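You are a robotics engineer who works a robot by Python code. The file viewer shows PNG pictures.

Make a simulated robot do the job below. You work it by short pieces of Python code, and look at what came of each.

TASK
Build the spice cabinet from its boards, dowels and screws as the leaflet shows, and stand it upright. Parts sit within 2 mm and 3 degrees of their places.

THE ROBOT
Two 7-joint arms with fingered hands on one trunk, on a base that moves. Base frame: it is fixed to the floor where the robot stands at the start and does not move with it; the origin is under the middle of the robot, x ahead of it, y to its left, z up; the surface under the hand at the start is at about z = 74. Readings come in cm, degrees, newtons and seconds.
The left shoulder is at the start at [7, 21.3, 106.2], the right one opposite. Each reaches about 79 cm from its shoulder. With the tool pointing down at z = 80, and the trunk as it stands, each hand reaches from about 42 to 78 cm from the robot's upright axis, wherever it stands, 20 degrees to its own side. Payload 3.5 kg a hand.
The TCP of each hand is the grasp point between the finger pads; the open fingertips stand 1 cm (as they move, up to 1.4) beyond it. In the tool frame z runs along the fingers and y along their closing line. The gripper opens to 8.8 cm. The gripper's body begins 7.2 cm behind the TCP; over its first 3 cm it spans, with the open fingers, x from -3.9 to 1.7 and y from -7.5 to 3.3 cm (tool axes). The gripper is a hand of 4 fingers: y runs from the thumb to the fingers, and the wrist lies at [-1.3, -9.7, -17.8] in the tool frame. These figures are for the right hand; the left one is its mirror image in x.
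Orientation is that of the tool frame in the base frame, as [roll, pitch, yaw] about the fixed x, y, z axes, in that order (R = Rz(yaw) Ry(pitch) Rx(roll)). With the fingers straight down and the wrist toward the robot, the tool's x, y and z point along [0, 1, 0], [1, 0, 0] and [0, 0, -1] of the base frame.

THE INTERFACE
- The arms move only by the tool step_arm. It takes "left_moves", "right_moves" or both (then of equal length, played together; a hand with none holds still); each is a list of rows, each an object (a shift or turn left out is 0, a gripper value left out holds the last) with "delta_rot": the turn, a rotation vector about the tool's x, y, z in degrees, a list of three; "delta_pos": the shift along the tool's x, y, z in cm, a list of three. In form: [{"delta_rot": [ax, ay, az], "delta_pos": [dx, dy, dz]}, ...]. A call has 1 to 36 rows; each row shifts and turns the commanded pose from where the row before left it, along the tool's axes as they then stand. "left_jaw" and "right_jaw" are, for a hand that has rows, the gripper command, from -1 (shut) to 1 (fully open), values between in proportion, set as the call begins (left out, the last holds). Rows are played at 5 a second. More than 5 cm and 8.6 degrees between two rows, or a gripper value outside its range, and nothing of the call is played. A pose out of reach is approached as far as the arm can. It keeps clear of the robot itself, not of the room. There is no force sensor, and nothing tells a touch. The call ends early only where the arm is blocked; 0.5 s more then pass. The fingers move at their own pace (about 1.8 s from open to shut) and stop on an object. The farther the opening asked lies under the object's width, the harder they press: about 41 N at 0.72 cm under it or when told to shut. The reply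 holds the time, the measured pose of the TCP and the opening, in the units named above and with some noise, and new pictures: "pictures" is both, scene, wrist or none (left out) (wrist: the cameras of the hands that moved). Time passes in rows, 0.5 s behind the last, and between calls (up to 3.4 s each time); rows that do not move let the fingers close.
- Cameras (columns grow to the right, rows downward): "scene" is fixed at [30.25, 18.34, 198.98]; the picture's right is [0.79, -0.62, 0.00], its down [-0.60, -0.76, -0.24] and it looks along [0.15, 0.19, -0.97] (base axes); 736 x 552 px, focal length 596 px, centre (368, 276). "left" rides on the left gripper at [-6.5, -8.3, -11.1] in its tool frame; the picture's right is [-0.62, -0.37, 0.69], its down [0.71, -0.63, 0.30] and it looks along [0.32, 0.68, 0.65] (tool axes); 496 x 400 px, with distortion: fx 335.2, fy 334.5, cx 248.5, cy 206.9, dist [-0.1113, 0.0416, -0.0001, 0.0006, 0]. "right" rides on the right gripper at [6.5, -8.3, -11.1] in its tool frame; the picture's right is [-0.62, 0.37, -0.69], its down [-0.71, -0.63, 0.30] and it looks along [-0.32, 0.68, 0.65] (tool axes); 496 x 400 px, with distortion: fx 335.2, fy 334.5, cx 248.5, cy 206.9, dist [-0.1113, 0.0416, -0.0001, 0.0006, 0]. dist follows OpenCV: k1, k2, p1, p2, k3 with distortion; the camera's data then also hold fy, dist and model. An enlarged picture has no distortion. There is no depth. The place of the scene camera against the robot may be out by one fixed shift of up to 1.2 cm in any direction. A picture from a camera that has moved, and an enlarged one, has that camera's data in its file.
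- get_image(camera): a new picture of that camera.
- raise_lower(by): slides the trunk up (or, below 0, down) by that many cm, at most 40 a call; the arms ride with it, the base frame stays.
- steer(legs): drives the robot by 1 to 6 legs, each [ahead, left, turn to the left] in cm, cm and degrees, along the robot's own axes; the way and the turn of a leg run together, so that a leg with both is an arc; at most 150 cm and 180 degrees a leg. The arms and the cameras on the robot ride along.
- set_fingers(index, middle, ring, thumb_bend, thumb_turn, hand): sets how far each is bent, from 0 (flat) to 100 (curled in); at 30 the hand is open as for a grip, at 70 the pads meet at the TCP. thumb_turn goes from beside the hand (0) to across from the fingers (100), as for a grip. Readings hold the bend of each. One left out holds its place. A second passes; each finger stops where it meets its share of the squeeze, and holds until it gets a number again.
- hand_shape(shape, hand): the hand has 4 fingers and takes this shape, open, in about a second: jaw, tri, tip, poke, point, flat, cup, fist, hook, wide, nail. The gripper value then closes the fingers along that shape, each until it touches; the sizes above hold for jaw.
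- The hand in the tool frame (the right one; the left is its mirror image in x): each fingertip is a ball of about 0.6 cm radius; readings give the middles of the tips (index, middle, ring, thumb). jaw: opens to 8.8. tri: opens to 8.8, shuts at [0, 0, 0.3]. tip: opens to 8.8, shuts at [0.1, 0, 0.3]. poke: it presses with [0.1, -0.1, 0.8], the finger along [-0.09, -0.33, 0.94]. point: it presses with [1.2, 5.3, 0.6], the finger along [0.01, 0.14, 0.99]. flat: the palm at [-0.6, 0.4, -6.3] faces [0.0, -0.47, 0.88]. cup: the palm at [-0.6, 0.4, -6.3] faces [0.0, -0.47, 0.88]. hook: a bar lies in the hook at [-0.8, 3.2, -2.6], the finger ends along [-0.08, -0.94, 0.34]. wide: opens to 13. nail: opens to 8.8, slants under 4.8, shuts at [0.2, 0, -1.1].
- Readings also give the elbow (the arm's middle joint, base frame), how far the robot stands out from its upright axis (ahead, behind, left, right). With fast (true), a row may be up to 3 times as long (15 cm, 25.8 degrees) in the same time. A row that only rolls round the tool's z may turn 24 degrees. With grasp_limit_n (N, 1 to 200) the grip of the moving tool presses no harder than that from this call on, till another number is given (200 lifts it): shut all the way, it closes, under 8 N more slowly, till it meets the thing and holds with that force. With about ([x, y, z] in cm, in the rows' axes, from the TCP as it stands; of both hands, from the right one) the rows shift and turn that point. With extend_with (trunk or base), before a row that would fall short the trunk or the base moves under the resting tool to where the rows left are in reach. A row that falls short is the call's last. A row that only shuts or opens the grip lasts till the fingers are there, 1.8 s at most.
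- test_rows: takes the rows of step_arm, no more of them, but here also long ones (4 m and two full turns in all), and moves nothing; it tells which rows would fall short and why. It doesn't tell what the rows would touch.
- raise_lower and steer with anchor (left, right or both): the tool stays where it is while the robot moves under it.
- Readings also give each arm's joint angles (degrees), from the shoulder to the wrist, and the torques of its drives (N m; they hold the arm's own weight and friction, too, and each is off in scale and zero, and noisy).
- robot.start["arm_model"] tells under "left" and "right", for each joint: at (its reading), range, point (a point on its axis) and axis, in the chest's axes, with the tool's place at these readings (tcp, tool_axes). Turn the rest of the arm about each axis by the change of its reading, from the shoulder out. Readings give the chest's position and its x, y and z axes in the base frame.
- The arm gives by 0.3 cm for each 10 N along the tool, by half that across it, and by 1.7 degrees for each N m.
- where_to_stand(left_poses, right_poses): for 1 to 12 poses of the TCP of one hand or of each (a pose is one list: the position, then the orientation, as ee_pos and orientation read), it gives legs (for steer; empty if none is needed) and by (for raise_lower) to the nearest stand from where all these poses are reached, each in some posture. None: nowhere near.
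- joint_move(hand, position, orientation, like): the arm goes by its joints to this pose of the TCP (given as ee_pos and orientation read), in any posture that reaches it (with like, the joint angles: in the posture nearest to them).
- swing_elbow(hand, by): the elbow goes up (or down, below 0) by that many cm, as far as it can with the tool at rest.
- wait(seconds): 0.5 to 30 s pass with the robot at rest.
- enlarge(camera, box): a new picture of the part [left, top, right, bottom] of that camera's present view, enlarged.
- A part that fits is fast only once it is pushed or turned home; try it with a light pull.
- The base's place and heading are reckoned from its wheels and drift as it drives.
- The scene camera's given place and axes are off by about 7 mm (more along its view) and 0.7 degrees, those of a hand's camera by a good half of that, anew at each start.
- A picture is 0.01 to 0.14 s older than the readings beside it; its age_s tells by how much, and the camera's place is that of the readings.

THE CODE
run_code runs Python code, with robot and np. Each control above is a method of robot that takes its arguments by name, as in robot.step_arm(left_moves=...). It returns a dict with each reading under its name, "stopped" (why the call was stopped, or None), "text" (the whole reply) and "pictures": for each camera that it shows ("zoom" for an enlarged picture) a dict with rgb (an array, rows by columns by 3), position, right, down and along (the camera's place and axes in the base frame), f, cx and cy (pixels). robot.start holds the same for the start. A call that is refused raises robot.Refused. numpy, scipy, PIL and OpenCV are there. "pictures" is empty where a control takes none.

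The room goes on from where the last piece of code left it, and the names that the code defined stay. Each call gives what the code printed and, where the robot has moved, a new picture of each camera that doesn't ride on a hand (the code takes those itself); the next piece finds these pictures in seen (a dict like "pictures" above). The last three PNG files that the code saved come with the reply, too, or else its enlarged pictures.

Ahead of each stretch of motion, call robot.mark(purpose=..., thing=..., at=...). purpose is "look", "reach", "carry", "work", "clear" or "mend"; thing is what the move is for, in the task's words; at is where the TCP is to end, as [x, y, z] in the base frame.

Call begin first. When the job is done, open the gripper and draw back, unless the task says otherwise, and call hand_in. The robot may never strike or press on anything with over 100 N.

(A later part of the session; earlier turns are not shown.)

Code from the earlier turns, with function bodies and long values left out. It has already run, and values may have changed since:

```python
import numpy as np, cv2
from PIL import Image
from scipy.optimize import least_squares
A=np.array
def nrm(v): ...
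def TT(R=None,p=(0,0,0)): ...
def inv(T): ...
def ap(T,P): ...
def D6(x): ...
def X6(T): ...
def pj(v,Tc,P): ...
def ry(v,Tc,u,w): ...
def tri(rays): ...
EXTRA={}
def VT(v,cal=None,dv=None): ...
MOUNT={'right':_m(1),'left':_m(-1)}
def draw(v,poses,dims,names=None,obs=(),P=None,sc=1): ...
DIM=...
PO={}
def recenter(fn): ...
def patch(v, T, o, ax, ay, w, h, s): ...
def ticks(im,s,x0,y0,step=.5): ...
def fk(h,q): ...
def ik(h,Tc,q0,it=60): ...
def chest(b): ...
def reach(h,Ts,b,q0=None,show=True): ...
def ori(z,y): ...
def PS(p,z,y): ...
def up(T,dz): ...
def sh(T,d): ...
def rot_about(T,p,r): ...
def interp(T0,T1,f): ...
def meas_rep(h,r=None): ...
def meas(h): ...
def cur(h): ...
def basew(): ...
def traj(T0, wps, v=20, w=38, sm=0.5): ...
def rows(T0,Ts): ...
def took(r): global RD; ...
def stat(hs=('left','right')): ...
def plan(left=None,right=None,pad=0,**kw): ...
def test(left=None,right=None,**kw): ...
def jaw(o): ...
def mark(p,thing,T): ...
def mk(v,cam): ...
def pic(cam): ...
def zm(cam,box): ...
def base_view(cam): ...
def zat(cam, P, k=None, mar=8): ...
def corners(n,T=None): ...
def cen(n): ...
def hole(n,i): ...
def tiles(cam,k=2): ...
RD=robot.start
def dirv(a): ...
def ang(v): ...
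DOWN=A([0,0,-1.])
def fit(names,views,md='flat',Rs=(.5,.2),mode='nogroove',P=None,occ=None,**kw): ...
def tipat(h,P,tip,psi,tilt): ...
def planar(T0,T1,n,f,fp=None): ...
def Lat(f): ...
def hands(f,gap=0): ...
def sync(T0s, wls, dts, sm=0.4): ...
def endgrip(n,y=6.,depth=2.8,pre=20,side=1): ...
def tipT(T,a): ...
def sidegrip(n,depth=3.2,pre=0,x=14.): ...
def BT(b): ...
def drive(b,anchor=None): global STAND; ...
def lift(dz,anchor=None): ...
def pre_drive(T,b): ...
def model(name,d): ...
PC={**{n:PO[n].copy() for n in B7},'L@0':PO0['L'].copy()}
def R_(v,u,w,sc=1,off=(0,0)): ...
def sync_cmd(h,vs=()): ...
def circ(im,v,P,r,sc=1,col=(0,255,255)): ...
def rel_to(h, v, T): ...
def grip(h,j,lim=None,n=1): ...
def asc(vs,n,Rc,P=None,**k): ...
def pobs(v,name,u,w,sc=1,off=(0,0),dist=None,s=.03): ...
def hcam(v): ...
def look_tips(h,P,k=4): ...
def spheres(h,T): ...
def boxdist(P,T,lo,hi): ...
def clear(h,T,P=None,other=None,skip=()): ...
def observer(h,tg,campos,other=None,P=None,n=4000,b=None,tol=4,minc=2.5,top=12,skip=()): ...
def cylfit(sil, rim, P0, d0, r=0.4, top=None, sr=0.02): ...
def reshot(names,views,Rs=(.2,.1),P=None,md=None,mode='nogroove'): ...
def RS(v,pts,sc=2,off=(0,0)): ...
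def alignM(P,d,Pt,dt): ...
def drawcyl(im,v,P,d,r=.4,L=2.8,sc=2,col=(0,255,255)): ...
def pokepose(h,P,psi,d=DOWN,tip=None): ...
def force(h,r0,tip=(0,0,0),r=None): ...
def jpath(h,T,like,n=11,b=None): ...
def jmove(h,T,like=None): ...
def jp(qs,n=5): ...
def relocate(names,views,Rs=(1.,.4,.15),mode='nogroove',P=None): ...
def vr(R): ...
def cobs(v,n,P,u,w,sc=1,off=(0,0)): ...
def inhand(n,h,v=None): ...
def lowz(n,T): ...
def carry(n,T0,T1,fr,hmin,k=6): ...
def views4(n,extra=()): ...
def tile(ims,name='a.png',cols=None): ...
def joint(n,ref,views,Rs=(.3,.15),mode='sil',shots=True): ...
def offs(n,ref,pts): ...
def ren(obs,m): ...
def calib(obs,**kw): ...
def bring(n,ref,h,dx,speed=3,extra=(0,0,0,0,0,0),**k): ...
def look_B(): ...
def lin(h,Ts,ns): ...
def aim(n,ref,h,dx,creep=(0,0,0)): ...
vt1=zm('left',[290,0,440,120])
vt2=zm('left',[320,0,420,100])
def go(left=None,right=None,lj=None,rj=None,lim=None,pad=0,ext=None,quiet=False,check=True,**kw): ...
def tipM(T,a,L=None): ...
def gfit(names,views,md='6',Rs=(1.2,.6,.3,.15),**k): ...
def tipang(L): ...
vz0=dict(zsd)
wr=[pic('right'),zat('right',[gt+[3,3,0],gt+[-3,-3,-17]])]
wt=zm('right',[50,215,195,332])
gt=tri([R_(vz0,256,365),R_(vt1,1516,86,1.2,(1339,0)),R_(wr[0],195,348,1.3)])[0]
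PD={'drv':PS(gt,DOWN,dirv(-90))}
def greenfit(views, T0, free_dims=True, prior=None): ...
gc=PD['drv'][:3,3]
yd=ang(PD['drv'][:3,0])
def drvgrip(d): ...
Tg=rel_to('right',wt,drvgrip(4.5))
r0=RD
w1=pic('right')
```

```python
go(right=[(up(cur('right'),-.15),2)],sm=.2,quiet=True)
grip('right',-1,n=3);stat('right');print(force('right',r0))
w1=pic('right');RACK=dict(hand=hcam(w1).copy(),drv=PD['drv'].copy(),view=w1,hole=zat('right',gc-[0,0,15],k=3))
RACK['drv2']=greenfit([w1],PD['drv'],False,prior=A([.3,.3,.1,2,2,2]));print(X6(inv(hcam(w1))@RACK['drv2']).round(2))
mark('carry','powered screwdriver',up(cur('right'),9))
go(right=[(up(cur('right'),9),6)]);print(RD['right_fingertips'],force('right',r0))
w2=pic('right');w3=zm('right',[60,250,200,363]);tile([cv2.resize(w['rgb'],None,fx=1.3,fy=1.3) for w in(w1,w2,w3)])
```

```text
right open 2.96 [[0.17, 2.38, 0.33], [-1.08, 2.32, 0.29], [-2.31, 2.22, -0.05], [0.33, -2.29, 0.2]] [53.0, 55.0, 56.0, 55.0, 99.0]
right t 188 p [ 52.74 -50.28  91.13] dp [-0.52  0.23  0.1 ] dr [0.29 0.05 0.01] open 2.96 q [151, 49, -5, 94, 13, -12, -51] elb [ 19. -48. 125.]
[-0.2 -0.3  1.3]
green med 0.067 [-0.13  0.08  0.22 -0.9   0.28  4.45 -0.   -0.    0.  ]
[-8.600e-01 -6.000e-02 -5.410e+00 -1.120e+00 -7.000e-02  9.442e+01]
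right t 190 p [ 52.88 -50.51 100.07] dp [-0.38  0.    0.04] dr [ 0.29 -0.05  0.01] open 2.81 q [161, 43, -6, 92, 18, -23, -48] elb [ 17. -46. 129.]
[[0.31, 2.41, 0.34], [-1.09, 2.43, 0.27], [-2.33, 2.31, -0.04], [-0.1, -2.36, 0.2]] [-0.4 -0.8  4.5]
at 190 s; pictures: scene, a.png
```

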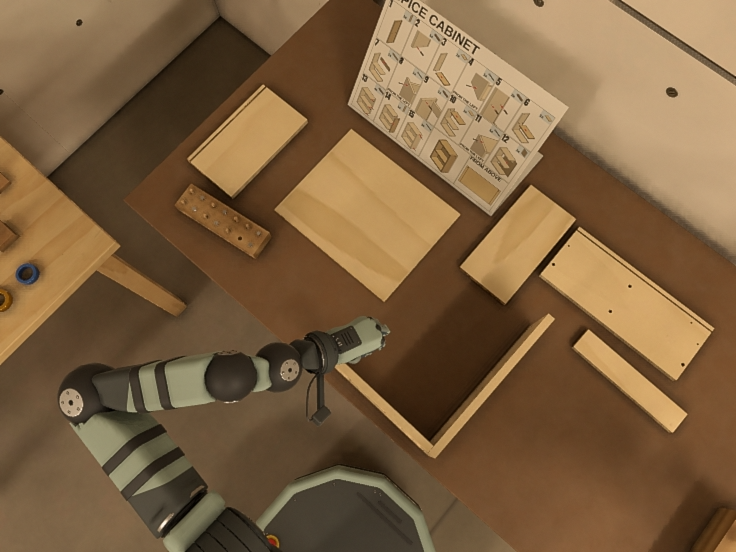

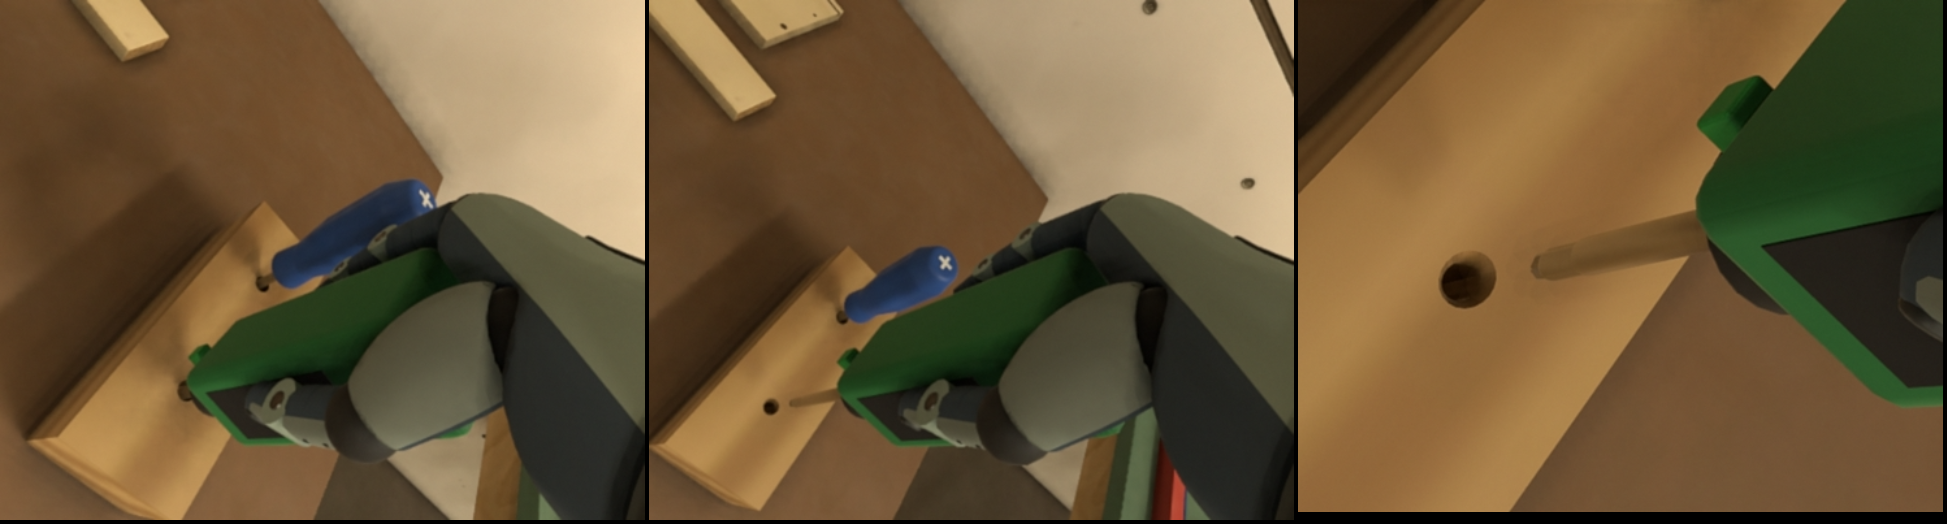

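```python
RACK['lift']=hcam(w3).copy();RACK['liftview']=w3
Dh=inv(hcam(w1))@RACK['drv2']
o_,d_=R_(w3,1533,266,1.3,(1298,0));Hh=hcam(w3)
Pt,e=tri([(ap(inv(Hh),o_),Hh[:3,:3].T@d_),(Dh[:3,3],Dh[:3,2])]);print('tip in hand',Pt.round(2),np.round(e,2))
TIP=Pt.copy()
Mb=PO['blk']@inv(PC['blk'])
s0=A([44.9,57.1,77.95])
def drvpose(P,z,y,ax=None):
    R=ori(z,y)
    if ax is not None: R=R@alignM(np.zeros(3),ax,np.zeros(3),[0,0,1])[:3,:3]
    return TT(R,A(P)-R@TIP)
bS=[-2,25,30];TS=drvpose(s0+[0,0,15],DOWN,dirv(45))
print([round(reach('right',[up(TS,d)],bS+[109.8],show=False)) for d in(0,-15)])
Tpd=pre_drive(TS,bS);print(Tpd[:3,3])
mark('reach','screw',drvpose(s0,DOWN,dirv(45)))
go(right=[up(cur('right'),6),sh(interp(up(cur('right'),6),Tpd,.5),[-2,0,2]),Tpd])
wl=zat('left',ap(meas('right'),TIP),k=3);w3=zm('right',[60,250,200,363]);ws=zat('scene',ap(meas('right'),TIP),k=6)
tile([draw(v,PO,DIM,[],P=ap(hcam(w3),TIP),sc=s) for v,s in((w3,1.2),(wl,1.2),(ws,1))])
```

```text
tip in hand [-1.12  0.22 16.65] [0.05 0.05]
[20, 24]
[ 56.40615843   0.3694829  109.59600287]
right t 194 p [ 55.97   0.36 109.73] dp [-0.44 -0.01  0.13] dr [0.02 0.32 0.  ] open 2.76 q [151, -10, 39, 78, 28, -33, -3] elb [ 23. -19. 134.]
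at 194 s; pictures: scene, a.png
```

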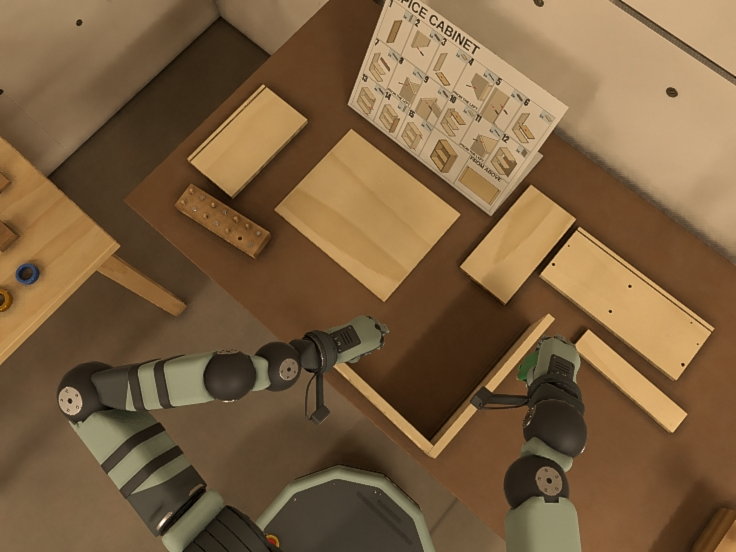

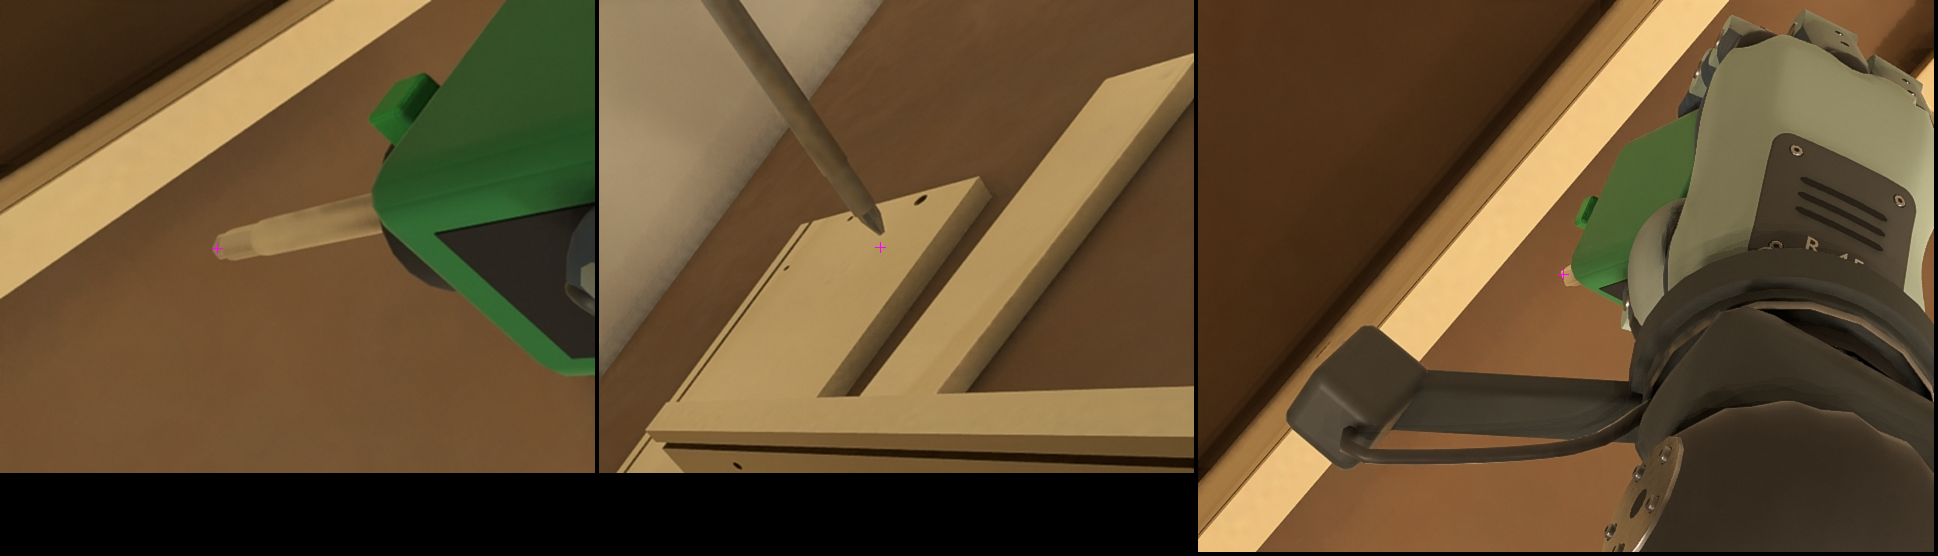

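```python
tw=ap(hcam(w3),TIP)
wl2=zat('left',[tw,tw+[0,0,5]],k=4);wr2=zm('right',[95,285,178,352])
o=reshot(['L','B','R','Ra','S'],[wl,wl2,w3,pic('left'),pic('right')],Rs=(.3,.15))
tile([cv2.resize(v['rgb'],None,fx=2,fy=2,interpolation=cv2.INTER_CUBIC) for v in(wl2,wr2)])
```

```text
edges 1623 med 0.016 p90 0.075 | pts 10 med 0.013 max 0.110
at 194 s; pictures: a.png
```

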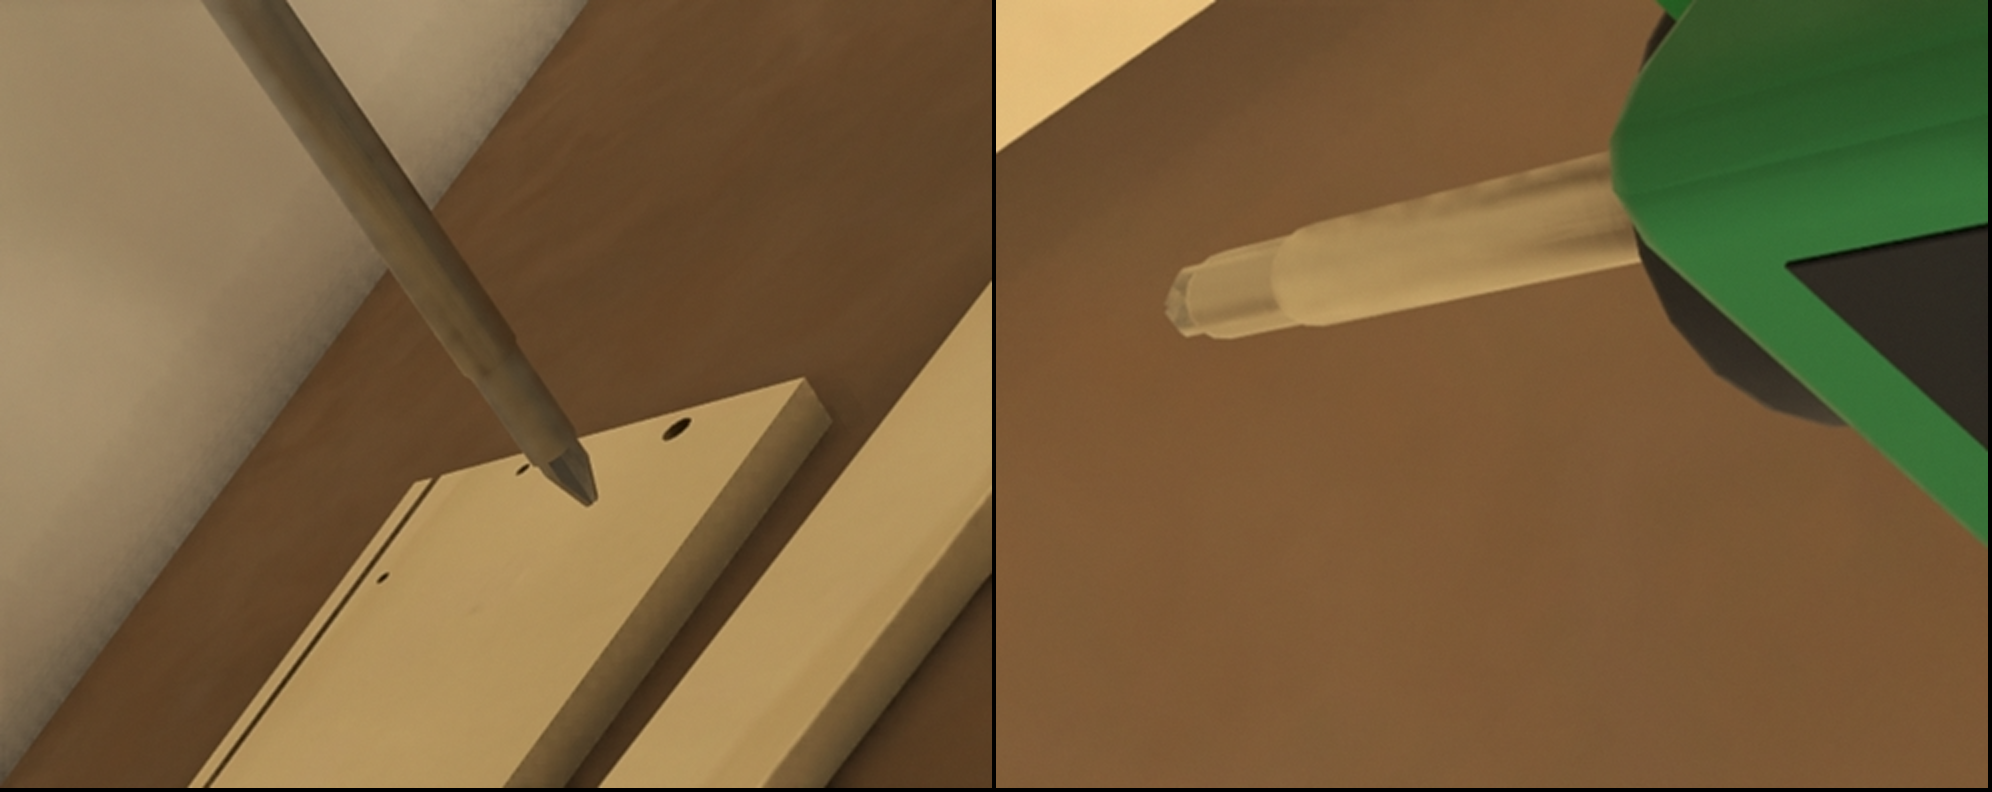

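```python
import os, inspect
import types
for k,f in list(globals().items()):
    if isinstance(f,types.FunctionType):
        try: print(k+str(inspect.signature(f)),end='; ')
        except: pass
print()
for n,T in PO.items(): print(n,T[:3,3].round(2),vr(T[:3,:3]).round(1))
print(DIM); print(RACK.keys()); print([f for f in os.listdir('.')])
stat(); print(basew())
```

```text
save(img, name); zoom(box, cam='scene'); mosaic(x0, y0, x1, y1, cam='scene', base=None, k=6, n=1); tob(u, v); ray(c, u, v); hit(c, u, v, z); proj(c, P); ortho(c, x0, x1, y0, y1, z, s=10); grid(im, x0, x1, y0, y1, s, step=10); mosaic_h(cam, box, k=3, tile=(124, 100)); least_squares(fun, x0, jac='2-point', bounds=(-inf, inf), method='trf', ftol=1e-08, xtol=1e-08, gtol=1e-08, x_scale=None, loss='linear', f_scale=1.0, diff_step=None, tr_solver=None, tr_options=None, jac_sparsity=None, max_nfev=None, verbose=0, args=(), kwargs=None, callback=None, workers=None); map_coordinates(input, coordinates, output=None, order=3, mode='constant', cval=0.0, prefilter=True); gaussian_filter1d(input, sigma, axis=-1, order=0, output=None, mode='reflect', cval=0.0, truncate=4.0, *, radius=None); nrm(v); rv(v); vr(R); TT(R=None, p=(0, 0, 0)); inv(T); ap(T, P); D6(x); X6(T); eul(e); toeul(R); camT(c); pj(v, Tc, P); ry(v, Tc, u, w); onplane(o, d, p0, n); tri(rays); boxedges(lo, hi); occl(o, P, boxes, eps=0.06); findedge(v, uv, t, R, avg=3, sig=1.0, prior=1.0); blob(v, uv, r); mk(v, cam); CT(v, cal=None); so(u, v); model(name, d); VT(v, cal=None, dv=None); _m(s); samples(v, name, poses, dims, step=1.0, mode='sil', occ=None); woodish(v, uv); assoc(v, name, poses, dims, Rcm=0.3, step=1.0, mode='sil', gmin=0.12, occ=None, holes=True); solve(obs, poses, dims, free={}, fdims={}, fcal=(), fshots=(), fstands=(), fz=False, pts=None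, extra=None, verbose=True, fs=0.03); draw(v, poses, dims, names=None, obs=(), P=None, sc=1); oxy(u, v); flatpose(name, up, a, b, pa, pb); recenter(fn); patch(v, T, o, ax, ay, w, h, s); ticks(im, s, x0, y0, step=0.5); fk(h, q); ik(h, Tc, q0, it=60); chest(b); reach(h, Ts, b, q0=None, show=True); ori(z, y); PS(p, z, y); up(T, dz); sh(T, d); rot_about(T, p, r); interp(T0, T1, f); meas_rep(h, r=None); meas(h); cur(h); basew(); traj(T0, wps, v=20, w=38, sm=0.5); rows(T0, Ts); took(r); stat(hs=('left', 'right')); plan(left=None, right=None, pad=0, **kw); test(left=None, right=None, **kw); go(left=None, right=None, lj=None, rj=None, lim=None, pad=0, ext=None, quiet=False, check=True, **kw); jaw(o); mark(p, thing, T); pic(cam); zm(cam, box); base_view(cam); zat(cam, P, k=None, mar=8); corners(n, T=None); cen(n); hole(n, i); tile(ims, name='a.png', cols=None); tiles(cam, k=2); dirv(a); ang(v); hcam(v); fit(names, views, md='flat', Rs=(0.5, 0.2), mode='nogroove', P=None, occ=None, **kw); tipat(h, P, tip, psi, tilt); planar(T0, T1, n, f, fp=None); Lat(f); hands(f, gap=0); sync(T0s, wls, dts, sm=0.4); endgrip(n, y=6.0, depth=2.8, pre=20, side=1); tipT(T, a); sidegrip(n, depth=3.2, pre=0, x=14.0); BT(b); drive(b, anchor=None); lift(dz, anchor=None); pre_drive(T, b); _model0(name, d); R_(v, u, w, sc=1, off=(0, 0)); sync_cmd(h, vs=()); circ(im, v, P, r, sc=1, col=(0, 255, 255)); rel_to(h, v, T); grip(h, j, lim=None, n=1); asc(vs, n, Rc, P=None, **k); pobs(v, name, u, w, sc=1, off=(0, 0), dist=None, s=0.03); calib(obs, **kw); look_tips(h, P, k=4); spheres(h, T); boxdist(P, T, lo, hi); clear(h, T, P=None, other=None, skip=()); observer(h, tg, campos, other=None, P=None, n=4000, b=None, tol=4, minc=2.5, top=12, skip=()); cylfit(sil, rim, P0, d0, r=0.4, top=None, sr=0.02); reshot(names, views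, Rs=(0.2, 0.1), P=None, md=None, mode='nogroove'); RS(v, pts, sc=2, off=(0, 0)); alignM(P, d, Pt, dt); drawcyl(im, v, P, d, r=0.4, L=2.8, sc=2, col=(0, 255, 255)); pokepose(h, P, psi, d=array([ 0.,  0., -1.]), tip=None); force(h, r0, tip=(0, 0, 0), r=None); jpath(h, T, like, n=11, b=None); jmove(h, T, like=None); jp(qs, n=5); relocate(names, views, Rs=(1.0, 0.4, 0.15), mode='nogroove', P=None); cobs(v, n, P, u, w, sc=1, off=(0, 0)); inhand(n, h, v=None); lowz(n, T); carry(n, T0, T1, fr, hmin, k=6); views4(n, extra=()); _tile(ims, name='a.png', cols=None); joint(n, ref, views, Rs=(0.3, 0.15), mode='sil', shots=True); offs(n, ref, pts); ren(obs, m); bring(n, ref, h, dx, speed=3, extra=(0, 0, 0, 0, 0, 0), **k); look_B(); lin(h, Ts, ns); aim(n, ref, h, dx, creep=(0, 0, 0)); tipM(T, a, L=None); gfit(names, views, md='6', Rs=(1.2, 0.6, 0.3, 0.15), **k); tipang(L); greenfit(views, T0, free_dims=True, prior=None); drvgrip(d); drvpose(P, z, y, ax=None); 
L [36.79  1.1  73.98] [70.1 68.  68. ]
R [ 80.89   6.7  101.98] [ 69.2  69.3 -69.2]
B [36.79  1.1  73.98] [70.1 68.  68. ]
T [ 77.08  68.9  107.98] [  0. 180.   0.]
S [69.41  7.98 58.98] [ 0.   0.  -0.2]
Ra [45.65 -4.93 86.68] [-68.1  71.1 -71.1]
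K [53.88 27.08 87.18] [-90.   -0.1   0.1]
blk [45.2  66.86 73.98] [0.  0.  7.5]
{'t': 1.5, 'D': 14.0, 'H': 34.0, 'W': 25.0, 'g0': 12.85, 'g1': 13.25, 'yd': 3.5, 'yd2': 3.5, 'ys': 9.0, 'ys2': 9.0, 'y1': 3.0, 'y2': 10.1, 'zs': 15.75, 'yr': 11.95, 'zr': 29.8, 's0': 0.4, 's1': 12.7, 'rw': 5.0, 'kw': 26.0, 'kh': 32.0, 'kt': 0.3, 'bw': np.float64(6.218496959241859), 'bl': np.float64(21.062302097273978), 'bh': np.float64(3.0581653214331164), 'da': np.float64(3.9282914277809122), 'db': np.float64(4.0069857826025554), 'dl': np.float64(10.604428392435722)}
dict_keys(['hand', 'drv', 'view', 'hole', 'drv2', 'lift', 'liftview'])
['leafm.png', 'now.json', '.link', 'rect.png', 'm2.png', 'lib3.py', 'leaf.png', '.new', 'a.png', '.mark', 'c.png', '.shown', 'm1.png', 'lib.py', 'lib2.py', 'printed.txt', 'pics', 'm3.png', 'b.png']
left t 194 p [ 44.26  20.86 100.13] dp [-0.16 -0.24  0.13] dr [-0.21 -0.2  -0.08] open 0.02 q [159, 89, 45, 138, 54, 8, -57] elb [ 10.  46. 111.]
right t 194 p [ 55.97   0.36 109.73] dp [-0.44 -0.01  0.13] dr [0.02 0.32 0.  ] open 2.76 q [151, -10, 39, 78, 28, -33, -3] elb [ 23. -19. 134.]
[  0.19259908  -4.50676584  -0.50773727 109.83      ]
at 194 s; pictures: none, as the robot has not moved
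```

View leafm.png

```text
The path leafm.png is not an absolute path, it should start with `/`. Maybe you meant /leafm.png?
```

```python
print(os.getcwd())
vs_=pic('scene');vl_=pic('left');vr_=pic('right')
tile([vs_,vl_,vr_],'a.png')
Image.open('leaf.png').save('b.png')
print(Image.open('leaf.png').size, Image.open('leafm.png').size)
```

```text
/workdir/runs/start0
(736, 552) (1440, 1320)
at 194 s; pictures: a.png, b.png
```

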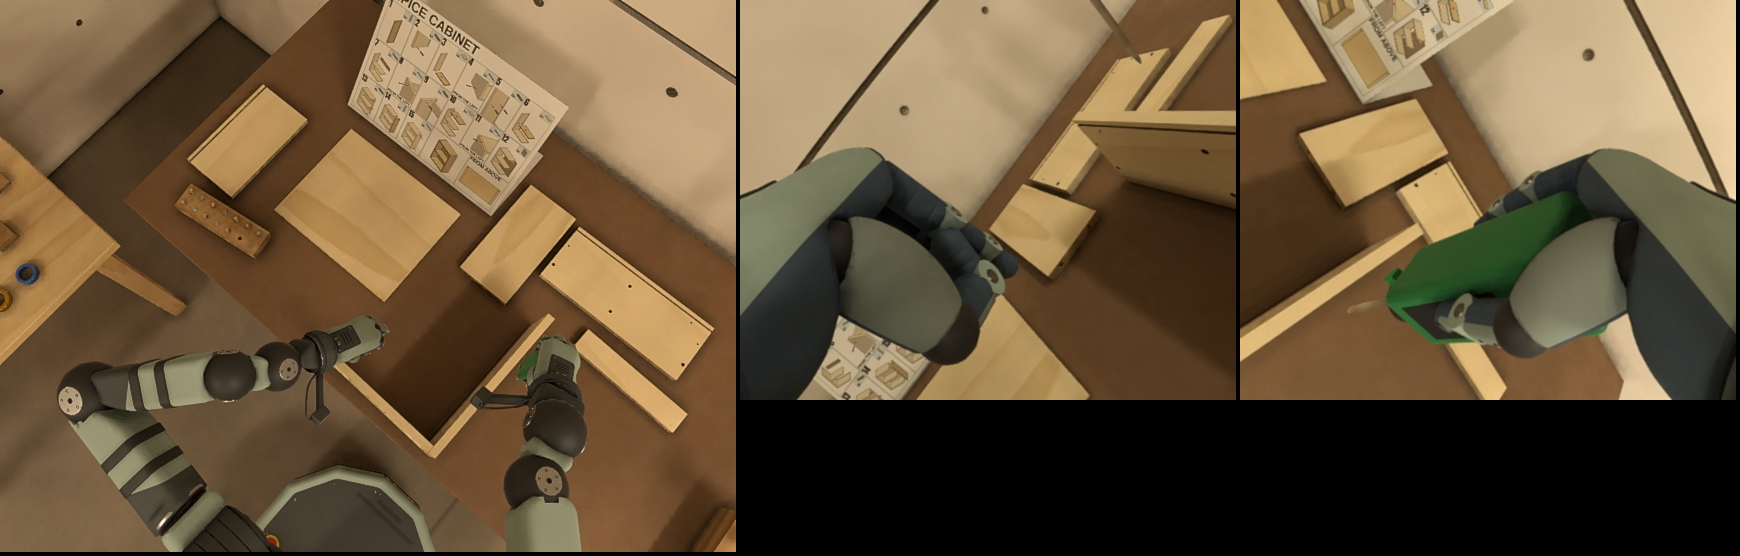

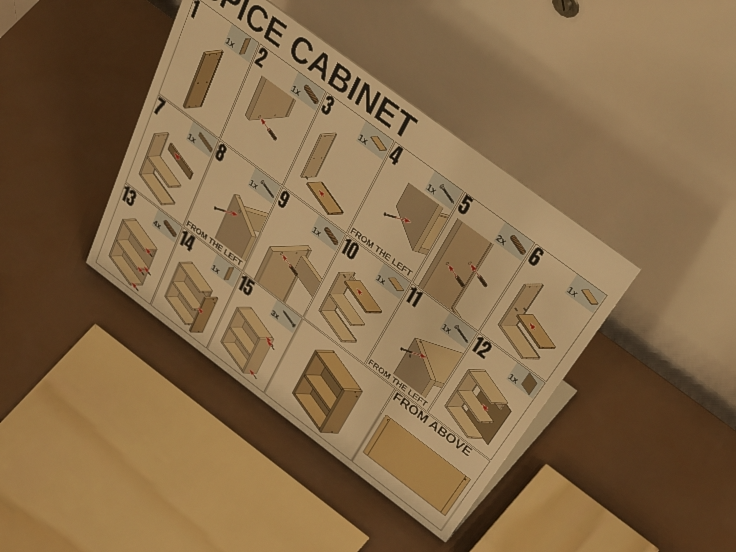

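```python
Image.open('leafm.png').save('a.png')
wl2=zat('left',ap(meas('right'),[[-1.12,.22,16.65],[-1.12,.22,13]]),k=5)
wr2=zm('right',[95,285,178,352])
big=lambda v,s=2: cv2.resize(v['rgb'],None,fx=s,fy=s,interpolation=cv2.INTER_CUBIC)
tile([big(wl2),big(wr2)],'b.png')
print(TIP)
```

```text
[-1.11887214  0.21623305 16.64600287]
at 194 s; pictures: a.png, b.png
```

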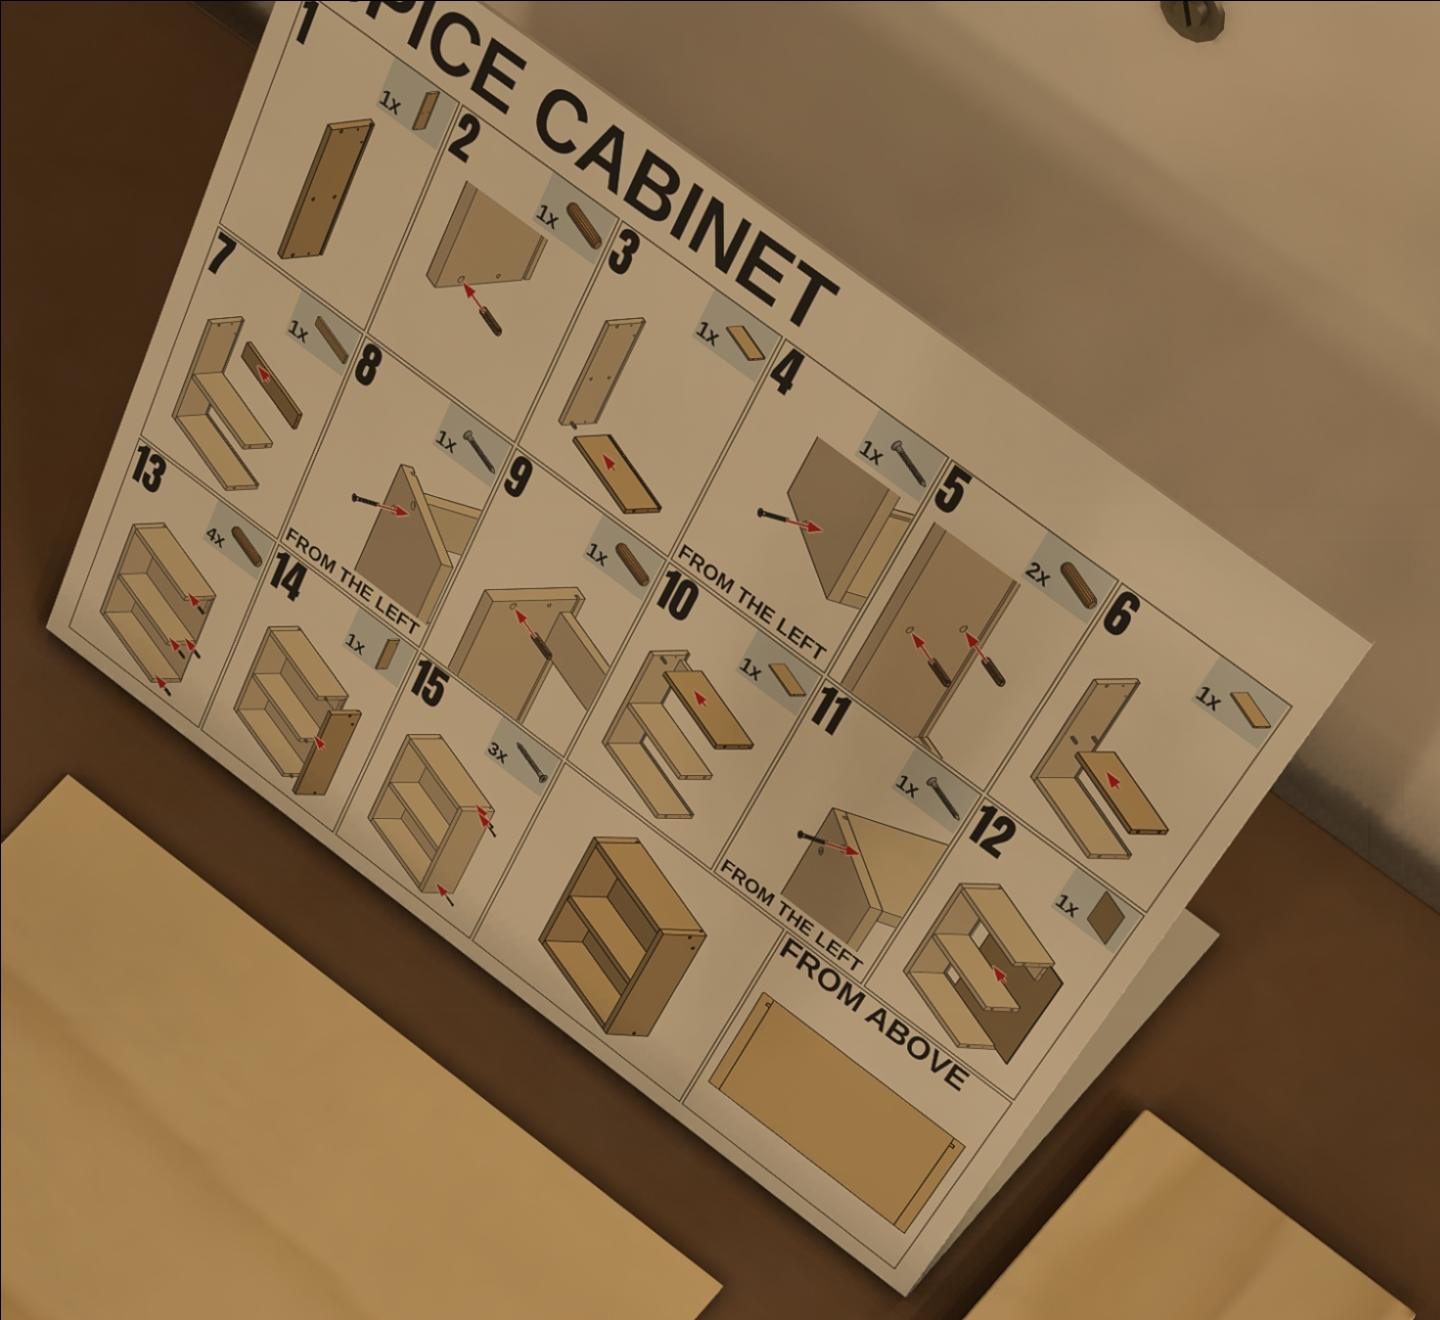

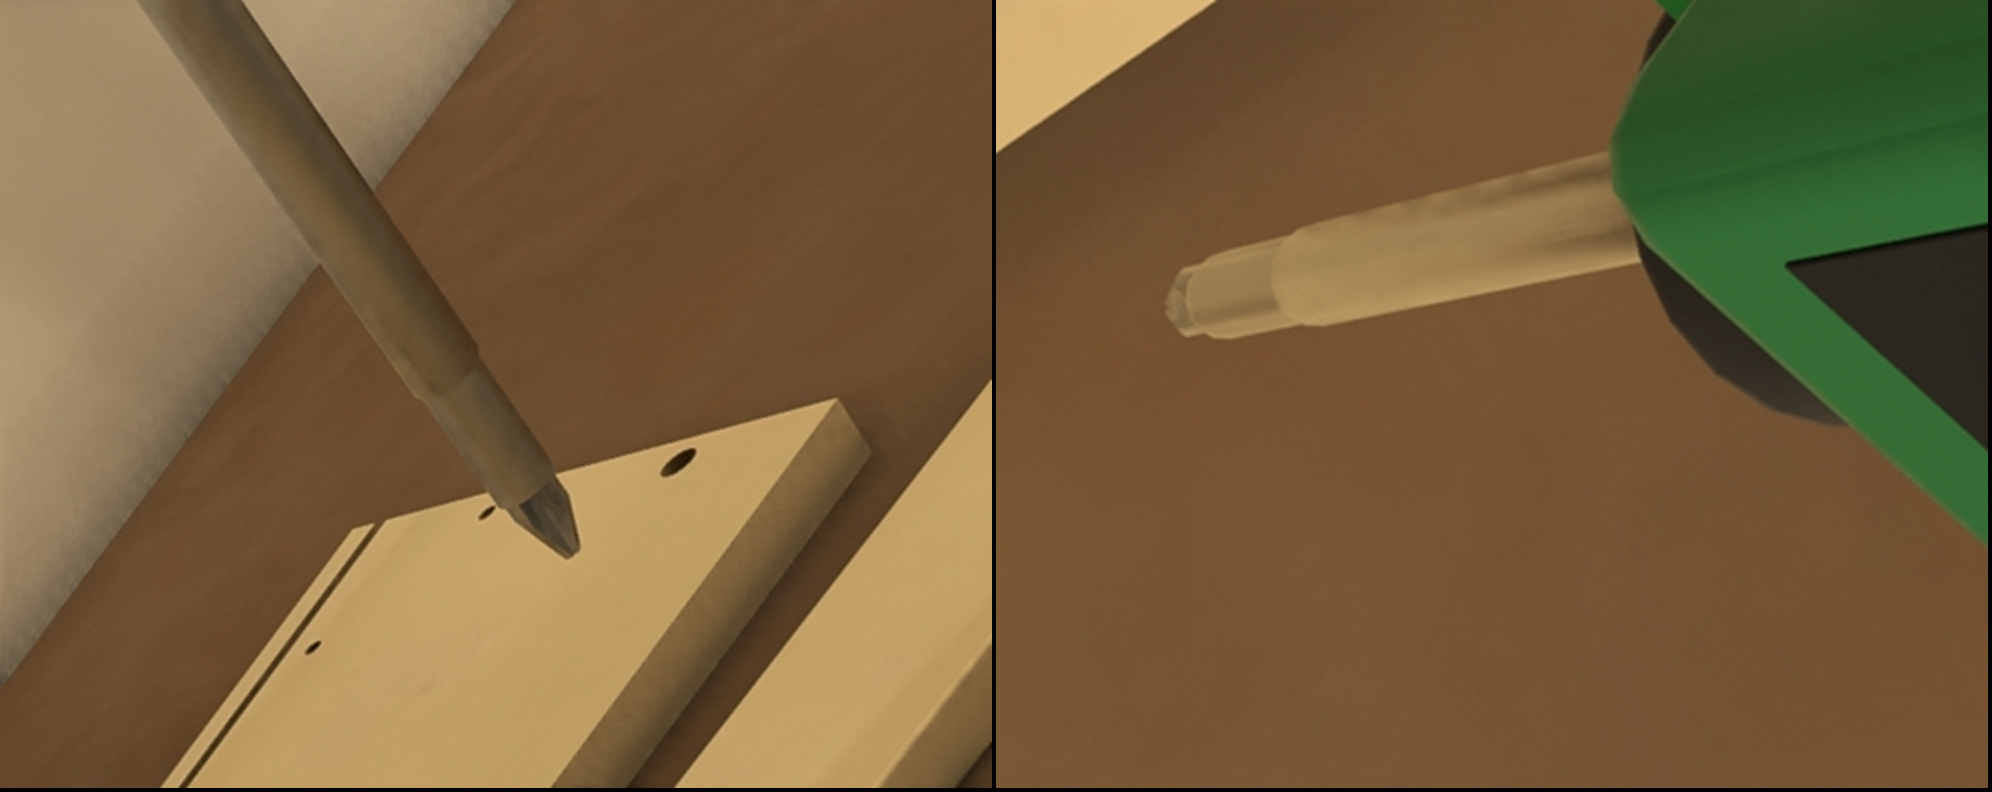

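```python
import dis
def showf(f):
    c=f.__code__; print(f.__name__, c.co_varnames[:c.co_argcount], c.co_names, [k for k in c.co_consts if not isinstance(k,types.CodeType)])
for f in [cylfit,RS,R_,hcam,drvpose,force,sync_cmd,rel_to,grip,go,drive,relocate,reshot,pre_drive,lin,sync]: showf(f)
def linefit(sil,P0,d0,r,fr=True):
    # sil: rays tangent to a cylinder
    d0=nrm(d0);e1=nrm(np.cross(d0,[.3,.5,.7]));e2=np.cross(d0,e1)
    def un(x): return A(P0)+x[0]*e1+x[1]*e2,nrm(d0+x[2]*e1+x[3]*e2),r+(x[4] if fr else 0)
    def f(x):
        P,d,rr=un(x);return [abs((o-P)@nrm(np.cross(d,k)))-rr for o,k in sil]+[x[4]*.01]
    s=least_squares(f,np.zeros(5));return un(s.x)+(np.round(s.fun,3),)
sil=RS(wl2,[(140,2),(418,392),(240,2),(477,352)])+RS(wr2,[(1310,228),(1605,152),(1325,325),(1638,262)],off=(996,0))
H=meas('right')
Pt,e=tri([R_(wl2,573,556,2),R_(wr2,1172,303,2,(996,0))]);print(Pt,e)
P,d,r,res=linefit(sil,Pt,[0,0,1],.3);print(P,d,r,res)
Hc=VT(wr2)@inv(hcam(wr2))
print('hand',X6(inv(H)@Hc))
o,k=R_(wl2,573,556,2);Pq,_=tri([(P,d),(o,k)]);print(_)
print(ap(inv(Hc),Pq),Hc[:3,:3].T@-d, ap(inv(Hc),Pt))
```

```text
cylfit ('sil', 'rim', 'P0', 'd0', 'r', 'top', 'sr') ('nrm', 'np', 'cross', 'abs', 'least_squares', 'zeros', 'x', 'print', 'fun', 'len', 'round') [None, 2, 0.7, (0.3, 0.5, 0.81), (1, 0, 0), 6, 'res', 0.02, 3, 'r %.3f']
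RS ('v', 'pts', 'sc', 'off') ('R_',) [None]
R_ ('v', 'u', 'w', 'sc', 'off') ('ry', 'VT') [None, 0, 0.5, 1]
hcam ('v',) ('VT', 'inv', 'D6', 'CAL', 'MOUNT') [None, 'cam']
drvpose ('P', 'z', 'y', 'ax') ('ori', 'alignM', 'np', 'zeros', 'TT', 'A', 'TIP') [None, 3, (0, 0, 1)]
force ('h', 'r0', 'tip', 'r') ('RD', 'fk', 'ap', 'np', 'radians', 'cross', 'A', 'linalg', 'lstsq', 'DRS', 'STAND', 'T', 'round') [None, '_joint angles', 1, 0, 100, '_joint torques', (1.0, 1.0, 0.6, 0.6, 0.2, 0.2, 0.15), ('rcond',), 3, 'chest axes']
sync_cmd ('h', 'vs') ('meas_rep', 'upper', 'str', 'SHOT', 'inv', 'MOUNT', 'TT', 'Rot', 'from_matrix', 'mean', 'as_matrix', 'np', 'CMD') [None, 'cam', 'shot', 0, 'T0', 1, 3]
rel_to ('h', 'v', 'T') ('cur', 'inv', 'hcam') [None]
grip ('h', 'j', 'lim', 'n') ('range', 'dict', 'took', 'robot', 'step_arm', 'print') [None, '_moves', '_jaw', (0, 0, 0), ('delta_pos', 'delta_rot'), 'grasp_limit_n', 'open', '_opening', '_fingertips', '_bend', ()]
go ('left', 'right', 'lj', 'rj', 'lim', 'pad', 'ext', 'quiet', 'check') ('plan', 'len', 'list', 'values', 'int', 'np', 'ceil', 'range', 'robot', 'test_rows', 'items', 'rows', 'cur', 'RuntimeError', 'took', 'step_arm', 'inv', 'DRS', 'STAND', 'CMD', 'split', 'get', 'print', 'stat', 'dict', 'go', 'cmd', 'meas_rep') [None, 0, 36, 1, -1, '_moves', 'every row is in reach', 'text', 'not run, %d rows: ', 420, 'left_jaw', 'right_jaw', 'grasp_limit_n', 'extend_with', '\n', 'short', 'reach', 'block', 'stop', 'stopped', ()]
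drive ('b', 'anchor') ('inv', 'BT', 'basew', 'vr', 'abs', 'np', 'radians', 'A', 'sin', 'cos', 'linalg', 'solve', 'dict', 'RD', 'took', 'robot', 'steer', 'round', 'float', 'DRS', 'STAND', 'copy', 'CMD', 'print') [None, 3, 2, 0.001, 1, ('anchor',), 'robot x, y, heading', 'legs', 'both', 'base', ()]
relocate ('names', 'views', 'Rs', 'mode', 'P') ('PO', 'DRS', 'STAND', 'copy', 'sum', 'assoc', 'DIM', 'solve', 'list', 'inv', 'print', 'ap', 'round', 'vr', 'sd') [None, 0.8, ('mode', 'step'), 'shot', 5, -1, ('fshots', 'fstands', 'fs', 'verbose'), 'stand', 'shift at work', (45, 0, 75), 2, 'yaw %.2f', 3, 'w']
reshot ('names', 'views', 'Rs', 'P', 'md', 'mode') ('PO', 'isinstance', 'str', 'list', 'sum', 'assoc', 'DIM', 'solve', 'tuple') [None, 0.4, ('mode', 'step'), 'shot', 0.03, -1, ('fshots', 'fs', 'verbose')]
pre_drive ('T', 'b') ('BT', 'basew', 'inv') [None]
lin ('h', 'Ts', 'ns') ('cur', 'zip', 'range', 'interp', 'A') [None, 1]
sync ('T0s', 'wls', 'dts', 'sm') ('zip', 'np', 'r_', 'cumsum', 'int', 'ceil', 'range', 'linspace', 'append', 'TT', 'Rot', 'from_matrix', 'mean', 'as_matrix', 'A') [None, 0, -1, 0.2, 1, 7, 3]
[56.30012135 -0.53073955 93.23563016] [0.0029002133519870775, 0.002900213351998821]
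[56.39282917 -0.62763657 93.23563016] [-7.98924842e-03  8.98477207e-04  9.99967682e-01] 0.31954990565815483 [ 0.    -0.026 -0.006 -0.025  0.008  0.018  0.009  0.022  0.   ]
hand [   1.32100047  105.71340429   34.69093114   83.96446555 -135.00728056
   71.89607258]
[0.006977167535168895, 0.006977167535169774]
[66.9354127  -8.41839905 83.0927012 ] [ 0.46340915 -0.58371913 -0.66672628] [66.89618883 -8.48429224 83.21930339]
at 194 s; pictures: none, as the robot has not moved
```

```python
Hc=hcam(wr2);print(X6(inv(H)@Hc))
print(ap(inv(Hc),Pq),Hc[:3,:3].T@-d, ap(inv(Hc),Pt))
a=big(wl2).copy();b=big(wr2).copy()
for im,v in((a,wl2),(b,wr2)):
    for s in np.arange(0,8,.5):
        q=(pj(v,VT(v),Pq+d*s)[0]+.5)*2-.5;cv2.circle(im,tuple(int(round(x)) for x in q),3,(255,0,255),-1)
    circ(im,v,Pq+d*2,.32,2)
tile([a,b],'a.png')
```

```text
[-0.05365082  0.00797588  0.0728657  -0.18773471  0.25995248  0.04854607]
[-1.11233618  0.19680271 16.47761811] [-0.00914168  0.00947538  0.99991332] [-0.99895314  0.12498562 16.41520711]
at 194 s; pictures: a.png
```

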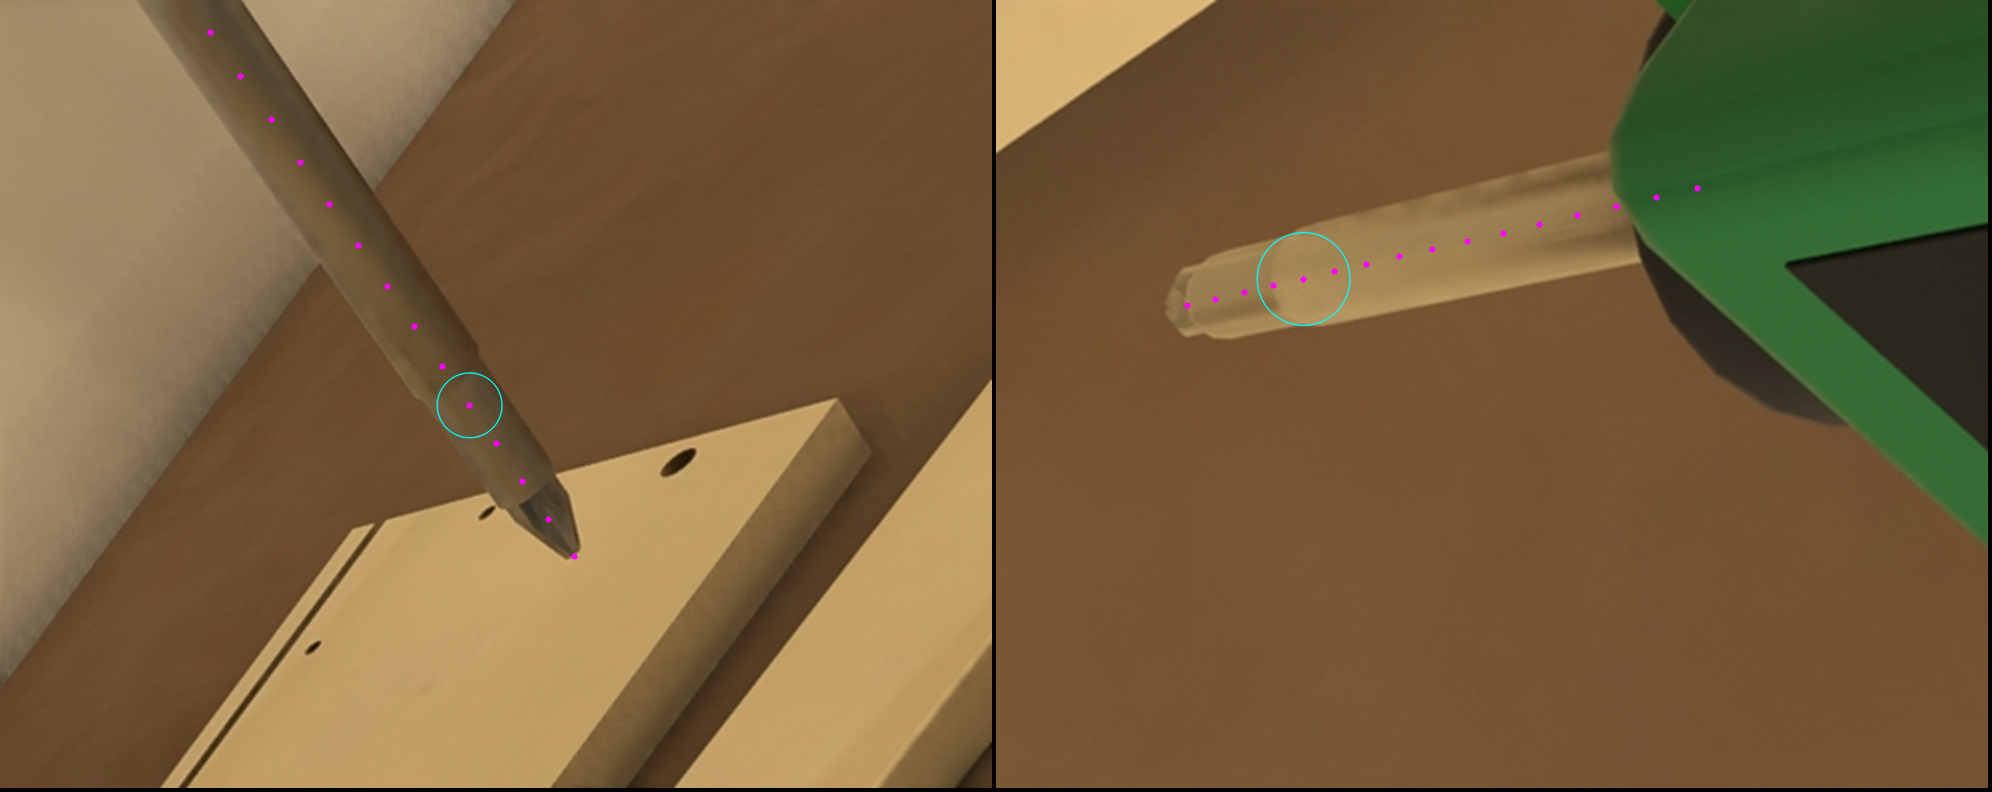

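```python
TIP=A([-1.11,.2,16.48]);AX=nrm([-.009,.009,1])
print(bS,s0)
M=BT(bS)@inv(BT(basew()))
TL=M@cur('left');TR=M@cur('right')
print('L',TL[:3,3].round(1),TL[:3,:3].round(2).T);print('R',TR[:3,3].round(1),ap(TR,TIP).round(1),TR[:3,:3].round(2).T)
C=TL@MOUNT['left'];bv=base_view('left');print(pj(bv,C,[s0,s0+[0,0,5]]),C[:3,3])
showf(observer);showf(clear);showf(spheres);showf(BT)
print(RD['text'][:1500])
```

```text
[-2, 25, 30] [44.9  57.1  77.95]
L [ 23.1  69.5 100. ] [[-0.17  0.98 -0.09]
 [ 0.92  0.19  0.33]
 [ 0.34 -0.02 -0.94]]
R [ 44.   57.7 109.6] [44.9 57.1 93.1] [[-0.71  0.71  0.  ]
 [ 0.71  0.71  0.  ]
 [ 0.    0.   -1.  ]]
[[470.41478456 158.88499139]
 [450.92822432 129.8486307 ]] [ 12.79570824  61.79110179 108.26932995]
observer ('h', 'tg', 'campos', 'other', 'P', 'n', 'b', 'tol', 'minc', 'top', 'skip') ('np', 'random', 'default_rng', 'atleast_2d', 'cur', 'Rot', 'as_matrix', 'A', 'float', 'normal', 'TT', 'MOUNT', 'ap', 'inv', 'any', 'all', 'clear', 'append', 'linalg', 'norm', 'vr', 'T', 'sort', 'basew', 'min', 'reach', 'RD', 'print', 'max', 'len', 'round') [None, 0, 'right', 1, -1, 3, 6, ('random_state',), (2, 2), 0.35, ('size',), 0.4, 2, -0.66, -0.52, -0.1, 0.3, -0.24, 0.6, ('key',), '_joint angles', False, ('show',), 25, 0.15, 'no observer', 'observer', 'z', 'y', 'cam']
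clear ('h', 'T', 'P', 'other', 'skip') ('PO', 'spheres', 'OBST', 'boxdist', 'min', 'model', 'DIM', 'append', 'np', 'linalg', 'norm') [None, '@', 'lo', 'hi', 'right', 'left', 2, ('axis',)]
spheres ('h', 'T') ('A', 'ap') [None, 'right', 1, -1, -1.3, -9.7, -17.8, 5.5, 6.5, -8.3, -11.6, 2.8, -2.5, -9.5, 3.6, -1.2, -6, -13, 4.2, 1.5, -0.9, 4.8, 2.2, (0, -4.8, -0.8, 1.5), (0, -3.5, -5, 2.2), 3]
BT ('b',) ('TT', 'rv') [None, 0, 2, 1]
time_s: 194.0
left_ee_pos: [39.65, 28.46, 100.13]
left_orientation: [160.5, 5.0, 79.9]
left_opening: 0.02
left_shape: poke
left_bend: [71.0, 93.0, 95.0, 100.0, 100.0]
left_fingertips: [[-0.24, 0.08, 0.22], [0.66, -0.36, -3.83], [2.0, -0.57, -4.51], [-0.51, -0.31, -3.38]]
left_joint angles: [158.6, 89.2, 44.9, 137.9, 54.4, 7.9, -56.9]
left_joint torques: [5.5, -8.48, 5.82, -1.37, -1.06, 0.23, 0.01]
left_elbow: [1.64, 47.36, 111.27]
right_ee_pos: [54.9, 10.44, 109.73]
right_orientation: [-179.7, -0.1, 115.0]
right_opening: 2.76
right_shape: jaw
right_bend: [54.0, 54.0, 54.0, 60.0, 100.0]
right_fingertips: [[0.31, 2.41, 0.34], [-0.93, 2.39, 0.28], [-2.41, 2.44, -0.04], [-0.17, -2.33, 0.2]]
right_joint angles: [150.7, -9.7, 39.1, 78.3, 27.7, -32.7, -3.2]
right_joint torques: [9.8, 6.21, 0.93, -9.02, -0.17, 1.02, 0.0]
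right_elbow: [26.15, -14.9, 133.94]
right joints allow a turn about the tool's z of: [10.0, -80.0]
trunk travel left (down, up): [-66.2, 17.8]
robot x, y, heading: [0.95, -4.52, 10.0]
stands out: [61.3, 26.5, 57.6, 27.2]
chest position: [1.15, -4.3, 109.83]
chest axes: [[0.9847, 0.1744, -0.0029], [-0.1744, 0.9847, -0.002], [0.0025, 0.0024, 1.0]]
at 194 s; pictures: none, as the robot has not moved
```

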